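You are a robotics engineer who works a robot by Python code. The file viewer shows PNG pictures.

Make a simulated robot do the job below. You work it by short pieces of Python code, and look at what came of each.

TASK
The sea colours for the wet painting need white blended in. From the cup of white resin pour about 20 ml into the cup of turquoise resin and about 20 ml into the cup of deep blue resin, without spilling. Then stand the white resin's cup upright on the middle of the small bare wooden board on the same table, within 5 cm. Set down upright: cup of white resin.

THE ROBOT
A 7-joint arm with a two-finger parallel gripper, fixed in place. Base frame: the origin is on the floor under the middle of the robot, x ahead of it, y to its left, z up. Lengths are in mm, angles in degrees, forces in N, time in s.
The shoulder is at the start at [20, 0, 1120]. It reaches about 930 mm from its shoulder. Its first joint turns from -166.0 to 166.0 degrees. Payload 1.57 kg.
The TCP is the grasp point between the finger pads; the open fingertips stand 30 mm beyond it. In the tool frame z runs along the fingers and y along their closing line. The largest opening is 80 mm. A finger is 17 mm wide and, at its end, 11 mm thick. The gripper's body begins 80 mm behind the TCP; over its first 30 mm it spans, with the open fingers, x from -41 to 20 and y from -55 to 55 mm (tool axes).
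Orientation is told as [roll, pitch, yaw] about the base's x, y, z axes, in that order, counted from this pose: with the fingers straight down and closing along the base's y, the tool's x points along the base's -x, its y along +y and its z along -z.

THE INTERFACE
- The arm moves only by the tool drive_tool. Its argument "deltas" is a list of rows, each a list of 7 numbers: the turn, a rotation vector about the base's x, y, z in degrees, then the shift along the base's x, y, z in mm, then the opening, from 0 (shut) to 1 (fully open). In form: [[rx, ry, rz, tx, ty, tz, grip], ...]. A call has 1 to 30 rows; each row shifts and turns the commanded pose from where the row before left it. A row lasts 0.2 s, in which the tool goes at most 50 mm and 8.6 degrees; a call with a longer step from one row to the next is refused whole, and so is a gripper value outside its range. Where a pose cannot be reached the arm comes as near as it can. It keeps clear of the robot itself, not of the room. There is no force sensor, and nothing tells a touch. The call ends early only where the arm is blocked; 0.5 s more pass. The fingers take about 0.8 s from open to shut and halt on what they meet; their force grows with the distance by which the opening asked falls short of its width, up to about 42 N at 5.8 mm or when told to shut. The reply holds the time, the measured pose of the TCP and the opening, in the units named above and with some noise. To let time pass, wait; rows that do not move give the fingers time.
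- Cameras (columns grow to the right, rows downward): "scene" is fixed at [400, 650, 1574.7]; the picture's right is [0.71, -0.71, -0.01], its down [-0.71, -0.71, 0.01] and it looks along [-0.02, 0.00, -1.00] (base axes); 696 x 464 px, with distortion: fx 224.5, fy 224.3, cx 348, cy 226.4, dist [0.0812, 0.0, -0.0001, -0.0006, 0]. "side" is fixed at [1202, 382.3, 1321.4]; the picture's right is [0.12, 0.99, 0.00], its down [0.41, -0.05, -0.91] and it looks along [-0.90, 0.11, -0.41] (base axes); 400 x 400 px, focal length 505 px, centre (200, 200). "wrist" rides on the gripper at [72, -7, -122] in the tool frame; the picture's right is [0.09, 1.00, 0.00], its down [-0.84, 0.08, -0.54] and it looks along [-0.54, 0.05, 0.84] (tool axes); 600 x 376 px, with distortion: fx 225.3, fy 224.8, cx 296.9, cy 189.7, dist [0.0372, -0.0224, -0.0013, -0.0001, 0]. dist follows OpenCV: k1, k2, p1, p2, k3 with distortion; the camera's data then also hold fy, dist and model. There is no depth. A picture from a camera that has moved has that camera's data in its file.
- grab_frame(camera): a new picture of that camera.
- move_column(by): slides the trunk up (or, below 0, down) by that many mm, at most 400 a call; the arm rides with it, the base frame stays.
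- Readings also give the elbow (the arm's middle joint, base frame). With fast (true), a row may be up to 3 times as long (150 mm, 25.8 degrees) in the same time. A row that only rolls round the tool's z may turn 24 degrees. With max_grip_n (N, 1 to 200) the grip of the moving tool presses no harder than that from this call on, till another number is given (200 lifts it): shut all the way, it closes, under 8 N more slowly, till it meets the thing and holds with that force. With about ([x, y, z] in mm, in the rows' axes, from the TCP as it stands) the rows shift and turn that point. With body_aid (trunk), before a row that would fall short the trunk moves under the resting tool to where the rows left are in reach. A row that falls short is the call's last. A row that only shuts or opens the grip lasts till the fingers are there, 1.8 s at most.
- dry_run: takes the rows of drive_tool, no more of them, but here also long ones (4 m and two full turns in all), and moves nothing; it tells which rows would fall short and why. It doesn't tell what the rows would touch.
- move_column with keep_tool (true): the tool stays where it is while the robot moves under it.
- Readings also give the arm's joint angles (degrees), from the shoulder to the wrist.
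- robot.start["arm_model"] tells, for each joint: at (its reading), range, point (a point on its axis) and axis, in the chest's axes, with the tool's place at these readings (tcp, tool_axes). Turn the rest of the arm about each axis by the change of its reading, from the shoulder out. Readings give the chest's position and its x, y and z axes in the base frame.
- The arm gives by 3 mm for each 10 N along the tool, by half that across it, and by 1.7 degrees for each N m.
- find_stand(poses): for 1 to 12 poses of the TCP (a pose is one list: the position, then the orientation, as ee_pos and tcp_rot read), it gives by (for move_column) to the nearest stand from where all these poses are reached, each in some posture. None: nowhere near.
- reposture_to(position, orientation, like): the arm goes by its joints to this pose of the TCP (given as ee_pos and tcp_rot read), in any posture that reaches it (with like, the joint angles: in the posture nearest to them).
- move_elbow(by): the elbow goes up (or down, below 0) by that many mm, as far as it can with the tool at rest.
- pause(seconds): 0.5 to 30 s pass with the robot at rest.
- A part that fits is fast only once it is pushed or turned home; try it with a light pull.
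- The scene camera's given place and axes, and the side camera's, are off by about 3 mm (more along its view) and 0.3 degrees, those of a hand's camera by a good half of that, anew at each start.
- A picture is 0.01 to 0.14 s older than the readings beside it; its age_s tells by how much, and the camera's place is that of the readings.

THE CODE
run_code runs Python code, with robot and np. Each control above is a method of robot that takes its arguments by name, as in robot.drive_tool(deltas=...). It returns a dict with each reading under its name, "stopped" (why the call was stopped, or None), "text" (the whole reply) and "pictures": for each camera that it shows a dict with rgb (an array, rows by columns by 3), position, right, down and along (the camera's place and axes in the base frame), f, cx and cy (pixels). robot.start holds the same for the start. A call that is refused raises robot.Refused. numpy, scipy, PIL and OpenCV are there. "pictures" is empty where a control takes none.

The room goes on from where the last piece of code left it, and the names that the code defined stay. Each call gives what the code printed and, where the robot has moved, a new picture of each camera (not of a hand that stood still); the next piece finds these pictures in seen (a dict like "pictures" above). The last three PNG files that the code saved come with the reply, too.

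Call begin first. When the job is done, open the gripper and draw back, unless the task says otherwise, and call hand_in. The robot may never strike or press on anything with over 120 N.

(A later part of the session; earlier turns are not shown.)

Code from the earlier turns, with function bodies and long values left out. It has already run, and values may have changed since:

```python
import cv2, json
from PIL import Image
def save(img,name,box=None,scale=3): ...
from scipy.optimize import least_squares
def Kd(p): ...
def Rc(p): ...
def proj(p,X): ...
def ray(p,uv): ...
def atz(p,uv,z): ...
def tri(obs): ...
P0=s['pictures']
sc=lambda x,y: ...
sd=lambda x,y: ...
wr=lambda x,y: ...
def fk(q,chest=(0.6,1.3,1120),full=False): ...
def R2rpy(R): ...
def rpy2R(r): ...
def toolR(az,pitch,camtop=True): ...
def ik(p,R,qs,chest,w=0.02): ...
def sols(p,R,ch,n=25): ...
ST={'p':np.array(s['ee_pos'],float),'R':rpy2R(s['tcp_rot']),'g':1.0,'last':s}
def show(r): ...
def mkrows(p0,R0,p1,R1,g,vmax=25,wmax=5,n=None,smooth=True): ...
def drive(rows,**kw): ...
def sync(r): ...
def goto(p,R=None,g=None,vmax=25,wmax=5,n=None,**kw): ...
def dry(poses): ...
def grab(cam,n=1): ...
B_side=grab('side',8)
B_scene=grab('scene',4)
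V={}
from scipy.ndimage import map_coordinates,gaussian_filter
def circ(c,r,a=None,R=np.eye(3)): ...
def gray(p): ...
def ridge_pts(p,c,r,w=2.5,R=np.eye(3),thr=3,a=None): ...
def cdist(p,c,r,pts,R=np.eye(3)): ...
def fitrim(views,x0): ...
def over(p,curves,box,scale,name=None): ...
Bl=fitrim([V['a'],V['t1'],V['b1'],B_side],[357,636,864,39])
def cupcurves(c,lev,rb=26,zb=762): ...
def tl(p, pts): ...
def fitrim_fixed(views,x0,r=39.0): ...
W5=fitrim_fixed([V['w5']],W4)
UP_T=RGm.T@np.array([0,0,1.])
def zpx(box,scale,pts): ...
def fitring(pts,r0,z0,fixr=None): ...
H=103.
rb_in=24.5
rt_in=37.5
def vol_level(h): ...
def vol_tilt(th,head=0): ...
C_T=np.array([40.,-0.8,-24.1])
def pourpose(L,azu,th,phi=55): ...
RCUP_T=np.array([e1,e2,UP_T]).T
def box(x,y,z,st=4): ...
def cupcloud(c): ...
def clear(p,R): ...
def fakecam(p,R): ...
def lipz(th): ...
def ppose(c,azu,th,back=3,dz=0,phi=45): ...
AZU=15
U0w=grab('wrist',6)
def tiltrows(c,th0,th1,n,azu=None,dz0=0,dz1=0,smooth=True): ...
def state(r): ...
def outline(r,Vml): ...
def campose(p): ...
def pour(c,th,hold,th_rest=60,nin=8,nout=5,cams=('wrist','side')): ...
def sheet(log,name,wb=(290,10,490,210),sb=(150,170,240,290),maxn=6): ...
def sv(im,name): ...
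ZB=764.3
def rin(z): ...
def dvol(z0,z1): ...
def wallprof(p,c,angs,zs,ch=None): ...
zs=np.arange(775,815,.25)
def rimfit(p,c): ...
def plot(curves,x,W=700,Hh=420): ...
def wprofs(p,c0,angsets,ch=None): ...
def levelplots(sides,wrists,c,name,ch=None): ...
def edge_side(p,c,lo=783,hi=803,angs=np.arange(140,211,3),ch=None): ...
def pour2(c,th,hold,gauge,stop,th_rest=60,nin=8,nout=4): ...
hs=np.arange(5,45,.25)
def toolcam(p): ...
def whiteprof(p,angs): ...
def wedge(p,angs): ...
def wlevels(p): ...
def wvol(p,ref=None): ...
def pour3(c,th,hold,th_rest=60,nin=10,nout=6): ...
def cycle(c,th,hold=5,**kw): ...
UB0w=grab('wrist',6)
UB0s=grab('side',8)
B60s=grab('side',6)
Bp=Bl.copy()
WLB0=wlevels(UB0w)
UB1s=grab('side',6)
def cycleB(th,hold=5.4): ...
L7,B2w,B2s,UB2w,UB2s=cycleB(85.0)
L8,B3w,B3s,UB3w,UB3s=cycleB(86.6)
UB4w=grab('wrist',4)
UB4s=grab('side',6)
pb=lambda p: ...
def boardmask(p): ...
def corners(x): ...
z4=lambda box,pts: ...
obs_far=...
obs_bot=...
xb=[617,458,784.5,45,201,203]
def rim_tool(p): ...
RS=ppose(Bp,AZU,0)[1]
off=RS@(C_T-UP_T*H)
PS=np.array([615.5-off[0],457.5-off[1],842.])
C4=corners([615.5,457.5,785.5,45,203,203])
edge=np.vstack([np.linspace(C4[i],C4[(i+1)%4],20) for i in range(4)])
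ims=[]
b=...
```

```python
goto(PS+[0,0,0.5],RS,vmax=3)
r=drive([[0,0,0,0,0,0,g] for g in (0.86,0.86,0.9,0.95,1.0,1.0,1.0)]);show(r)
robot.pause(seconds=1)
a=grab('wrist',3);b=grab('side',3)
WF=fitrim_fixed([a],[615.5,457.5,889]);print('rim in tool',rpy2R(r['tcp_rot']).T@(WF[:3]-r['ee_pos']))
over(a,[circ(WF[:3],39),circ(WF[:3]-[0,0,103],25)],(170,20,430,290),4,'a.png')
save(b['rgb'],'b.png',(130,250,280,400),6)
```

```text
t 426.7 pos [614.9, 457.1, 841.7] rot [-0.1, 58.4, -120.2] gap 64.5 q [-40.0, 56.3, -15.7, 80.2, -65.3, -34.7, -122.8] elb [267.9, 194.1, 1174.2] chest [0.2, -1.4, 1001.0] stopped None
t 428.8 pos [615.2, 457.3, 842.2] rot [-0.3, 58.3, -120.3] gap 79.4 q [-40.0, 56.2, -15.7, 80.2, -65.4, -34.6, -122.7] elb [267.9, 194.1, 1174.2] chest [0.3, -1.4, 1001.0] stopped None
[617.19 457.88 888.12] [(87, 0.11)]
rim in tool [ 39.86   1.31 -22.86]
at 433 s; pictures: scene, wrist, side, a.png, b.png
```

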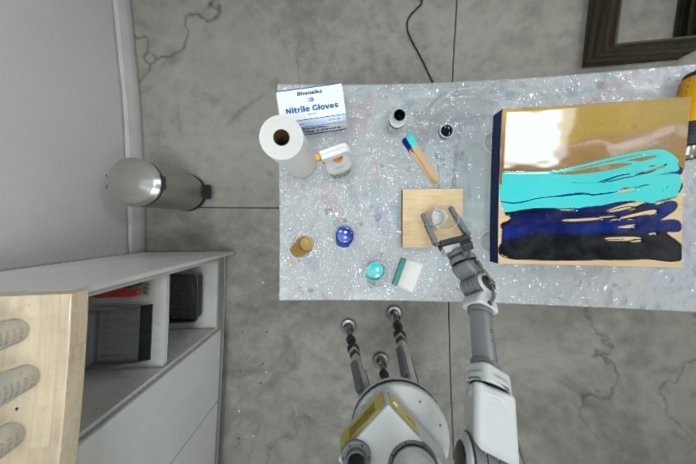

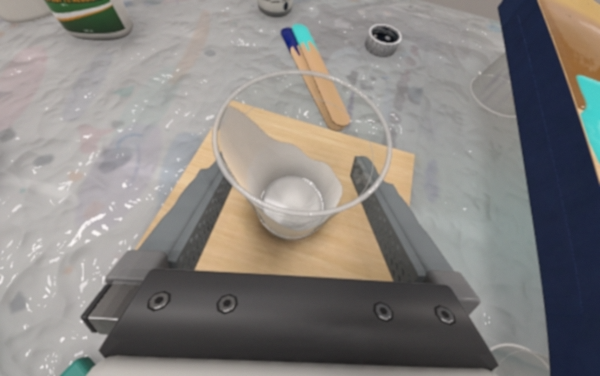

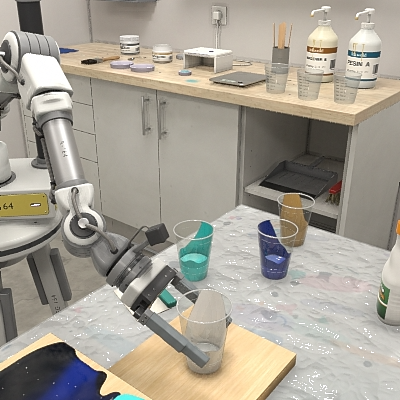

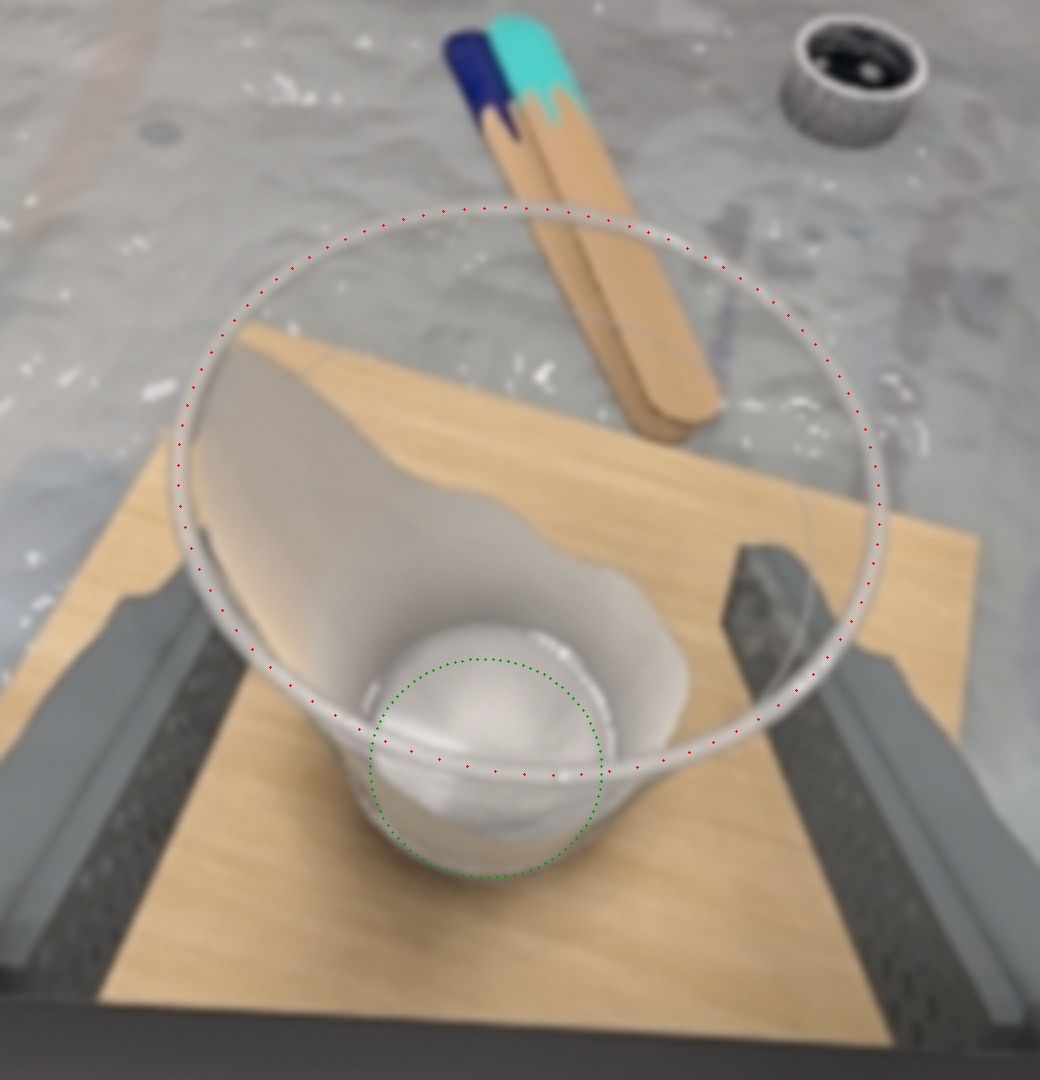

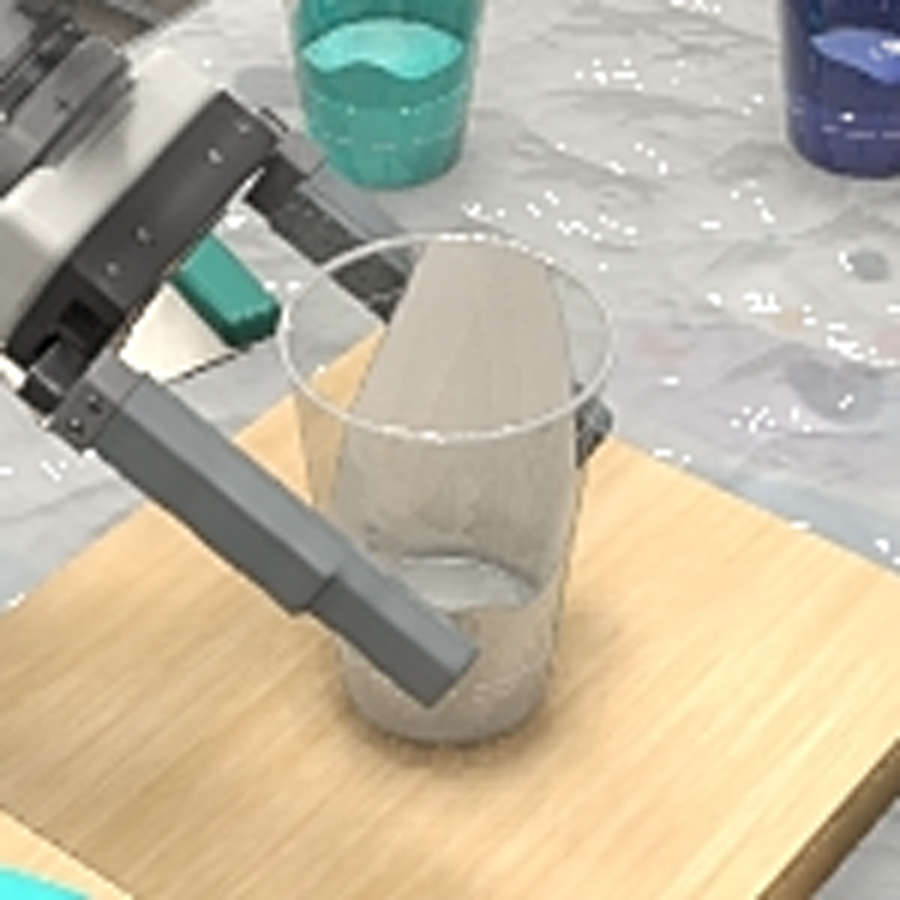

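```python
h60=np.array([0.5,0.866,0])
p0=ST['p'].copy()
dry([(p0-45*h60+[0,0,4],RS),(p0-90*h60+[0,0,30],RS),(p0-110*h60+[0,0,170],RS)])
goto(p0-45*h60+[0,0,4],RS,vmax=8)
goto(p0-90*h60+[0,0,30],RS,vmax=12)
goto(p0-110*h60+[0,0,170],RS,vmax=20)
robot.pause(seconds=2)
Fs=grab('side',6);Fc=grab('scene',4)
Image.fromarray(np.hstack([over(p,[],(260,70,500,310),4) for p in (B_scene,Fc)])).save('a.png')
Image.fromarray(np.hstack([over(p,[],(100,180,400,400),3) for p in (B_side,Fs)])).save('b.png')
```

```text
every row is in reach
t 439.3 pos [594.0, 417.1, 847.2] rot [0.0, 58.5, -120.3] gap 79.4 q [-39.3, 51.3, -16.8, 90.6, -61.2, -38.7, -130.1] elb [259.4, 183.8, 1199.7] chest [0.3, -1.4, 1001.0] stopped None
t 441.4 pos [571.6, 378.0, 874.1] rot [-0.2, 58.4, -120.4] gap 79.4 q [-38.5, 44.3, -18.1, 99.9, -61.9, -41.6, -132.8] elb [241.6, 161.9, 1234.9] chest [0.3, -1.4, 1001.0] stopped None
t 444.2 pos [561.2, 360.7, 1012.3] rot [-0.2, 58.4, -120.3] gap 79.4 q [-40.3, 28.3, -21.8, 99.8, -85.1, -38.4, -109.0] elb [182.4, 118.4, 1303.9] chest [0.3, -1.4, 1000.5] stopped None
at 451 s; pictures: scene, wrist, side, a.png, b.png
```

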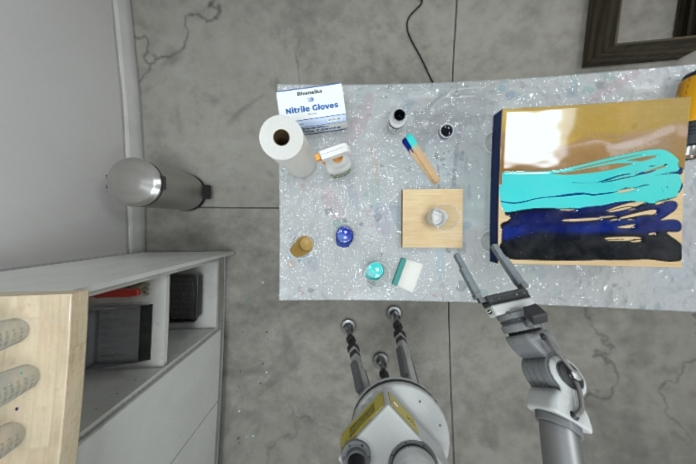

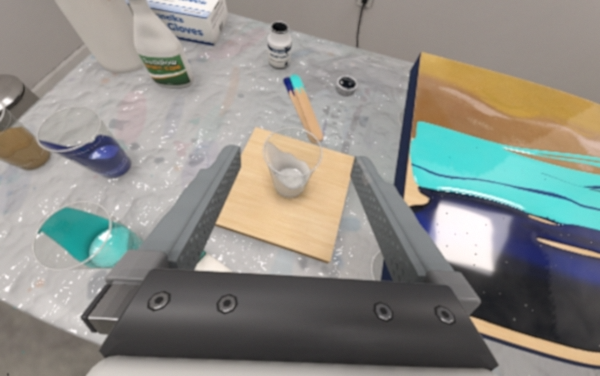

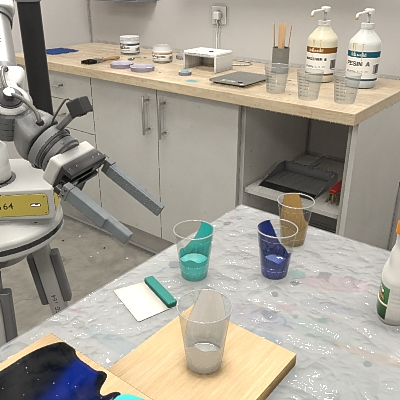

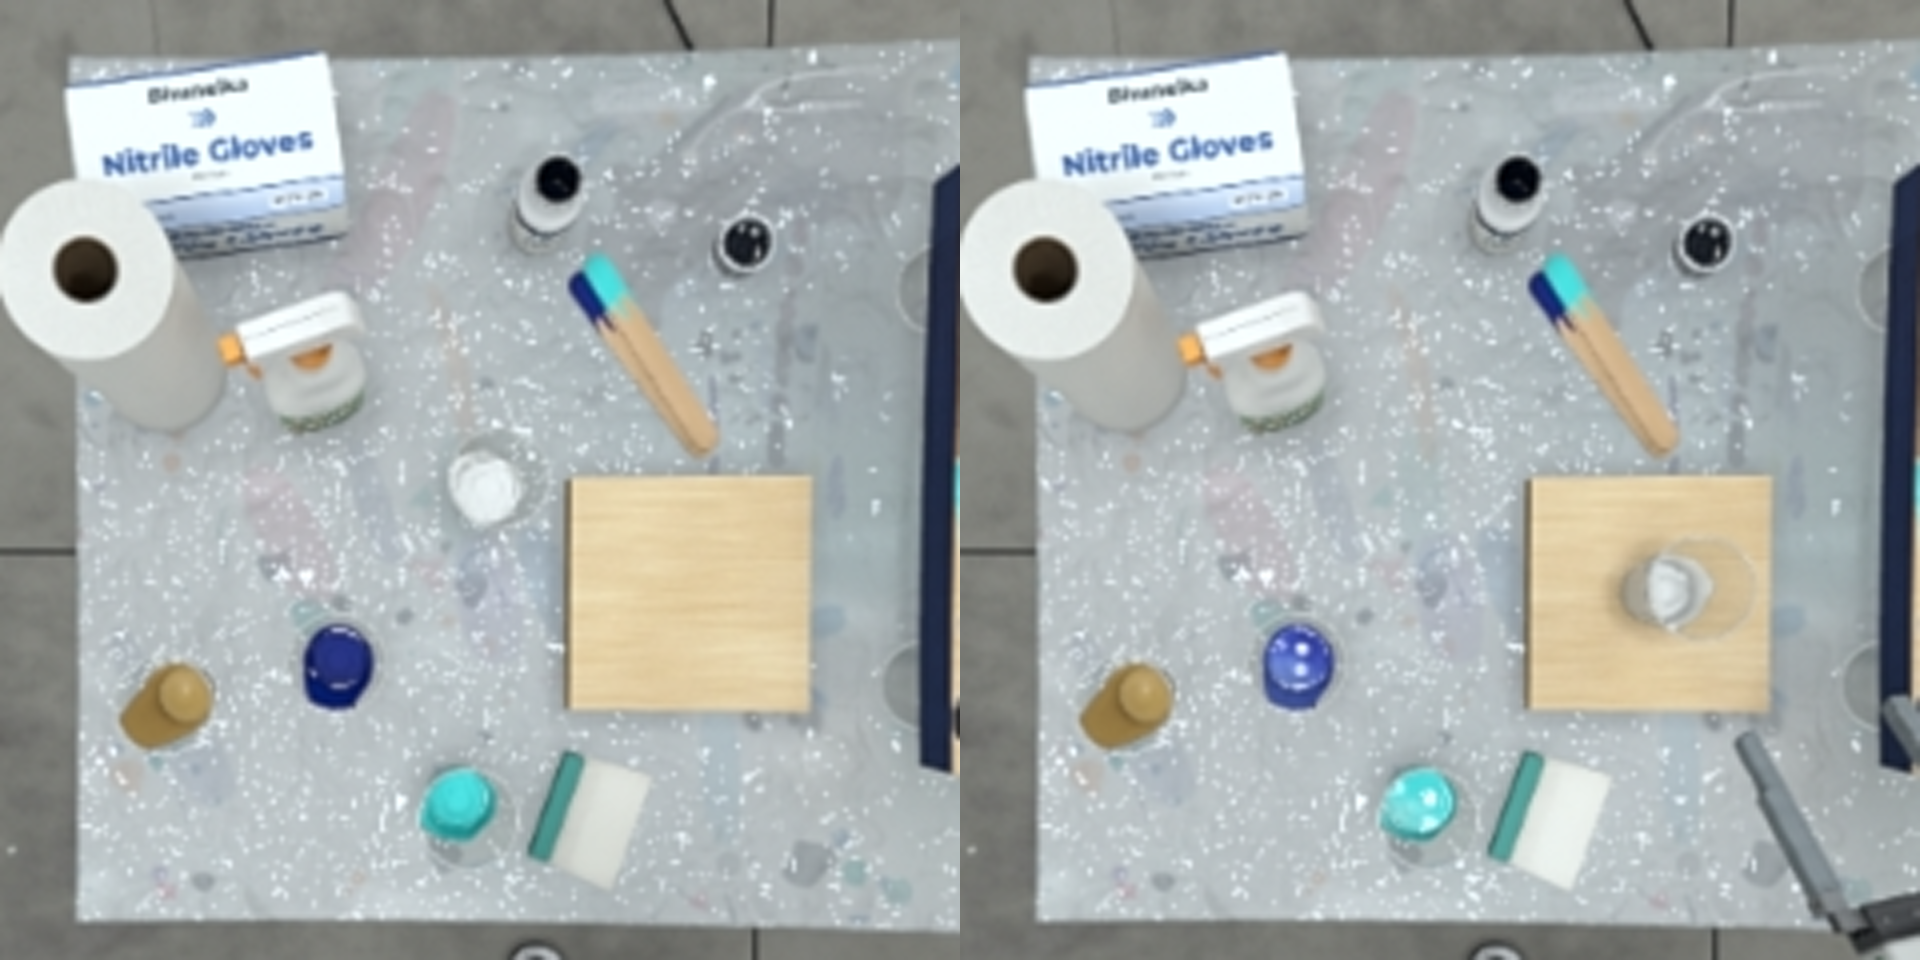

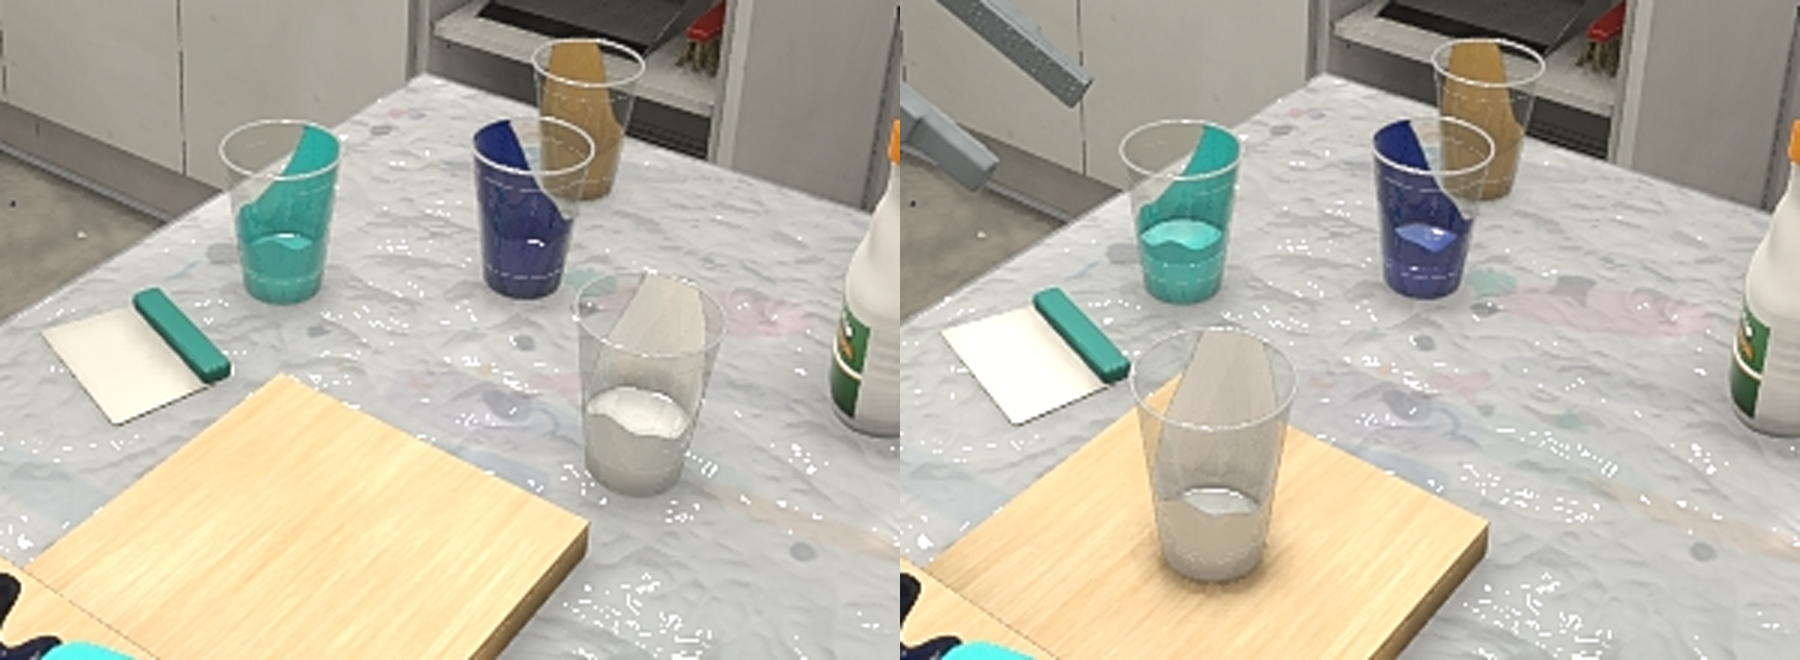

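```python
def side_level(p,c):
    x=np.array(c[:3],float)
    for w in (3,2,1.5):
        P=ridge_pts(p,x,39,w)
        y=least_squares(lambda y:cdist(p,[c[0],y[0],y[1]],39,P),x[1:],loss='cauchy',f_scale=.3).x;x=np.r_[c[0],y]
    G=gray(p);pr=[]
    for h in hs:
        uv=proj(p,circ([x[0],x[1],x[2]-H+h],rb_in+(rt_in-rb_in)*h/H,np.arange(150,196,3.)))
        pr.append(map_coordinates(G,uv.T[::-1],order=3).mean())
    pr=np.array(pr);d=np.gradient(pr);i=np.argmin(d[8:-8])+8;return x,hs[i]
(x0,l0),(x1,l1)=side_level(B_side,W5),side_level(Fs,WF)
print(x0,l0,x1,l1,'total ml',dvol(ZB+l1,ZB+l0))
print('cup base from board middle',np.linalg.norm(WF[:2]-[615.5,457.5]))
Image.fromarray(np.vstack([over(p,[],(150,205,330,300),8) for p in (B_side,Fs)])).save('a.png')
```

```text
[551.67 646.9  867.15] 32.25 [617.19 458.48 889.47] 13.75 total ml 43.67052927919861
cup base from board middle 1.736468314618017
at 451 s; pictures: a.png
```

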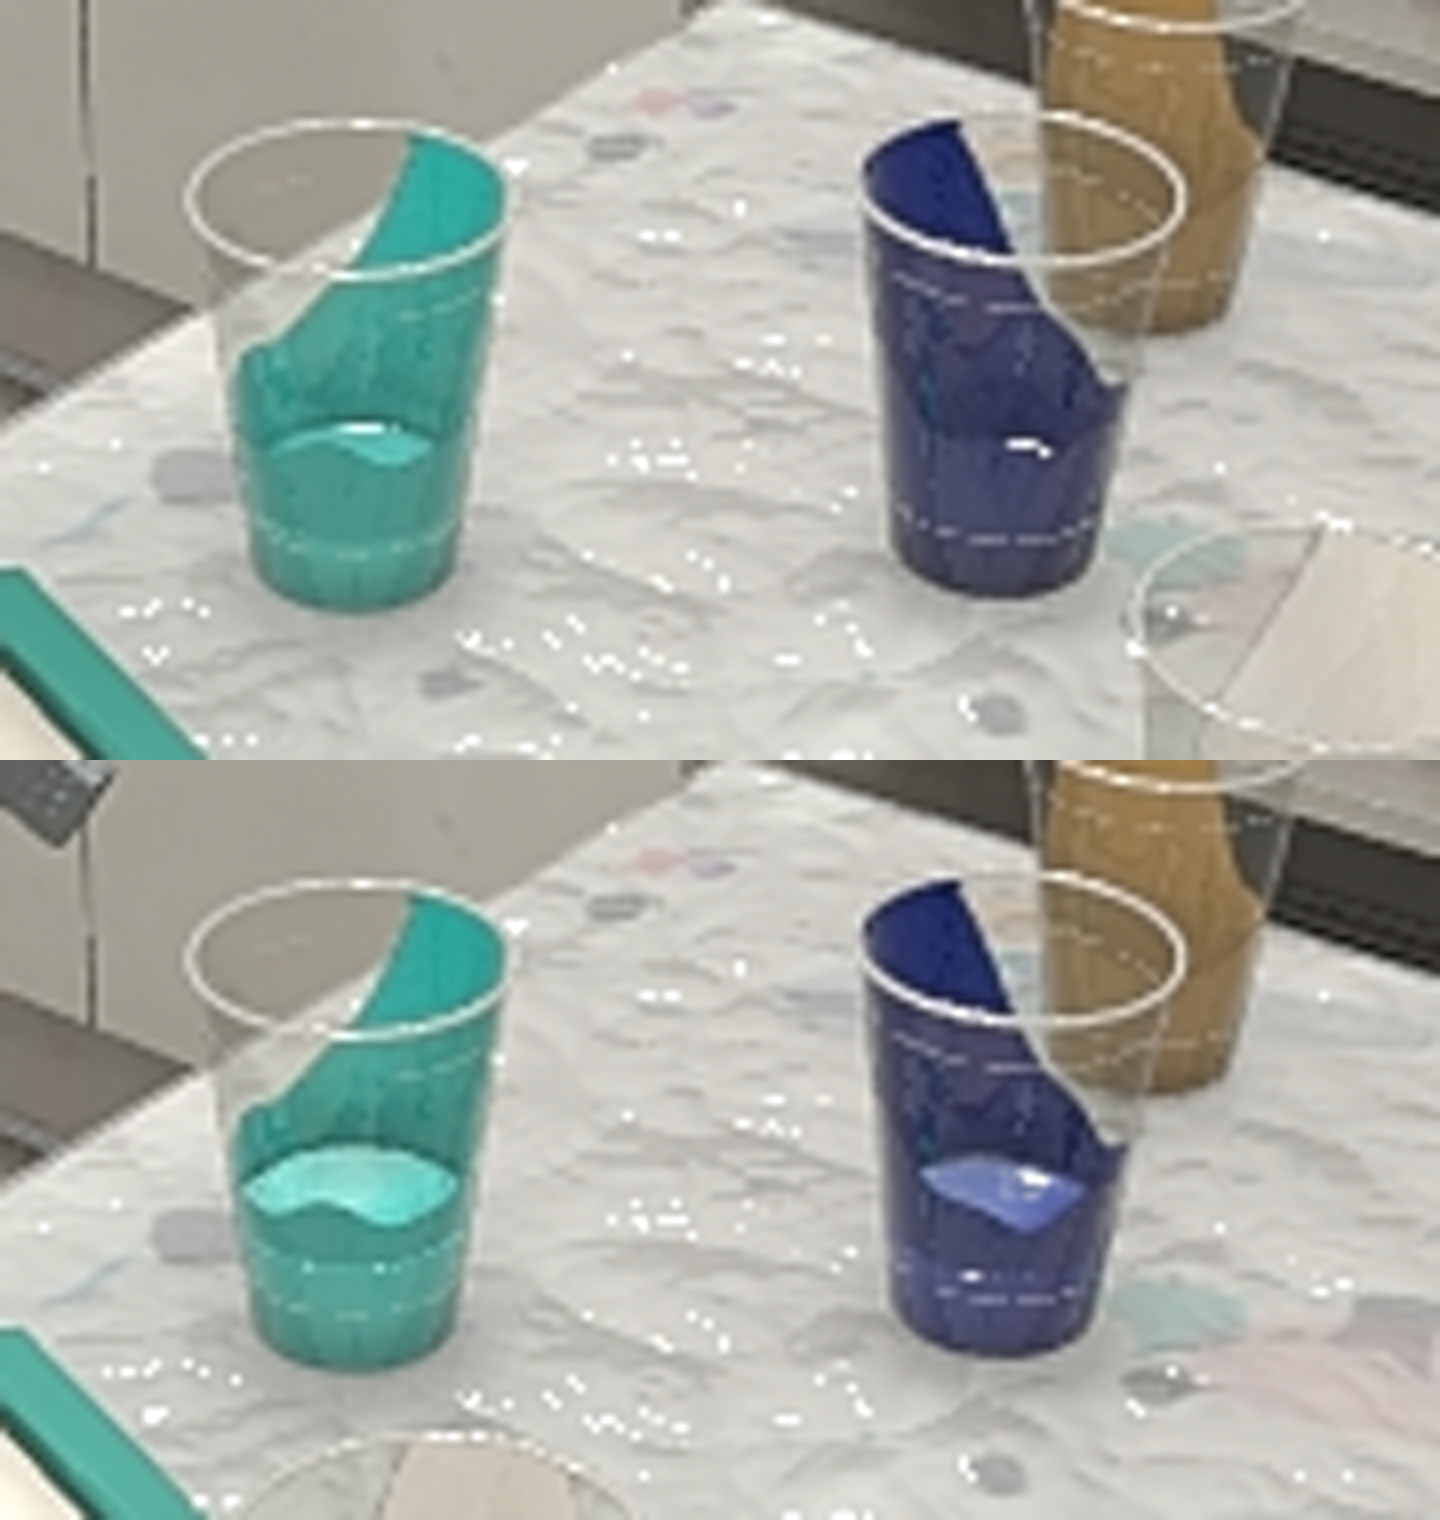

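Request:
hand_in()

```text
Handed in.
```

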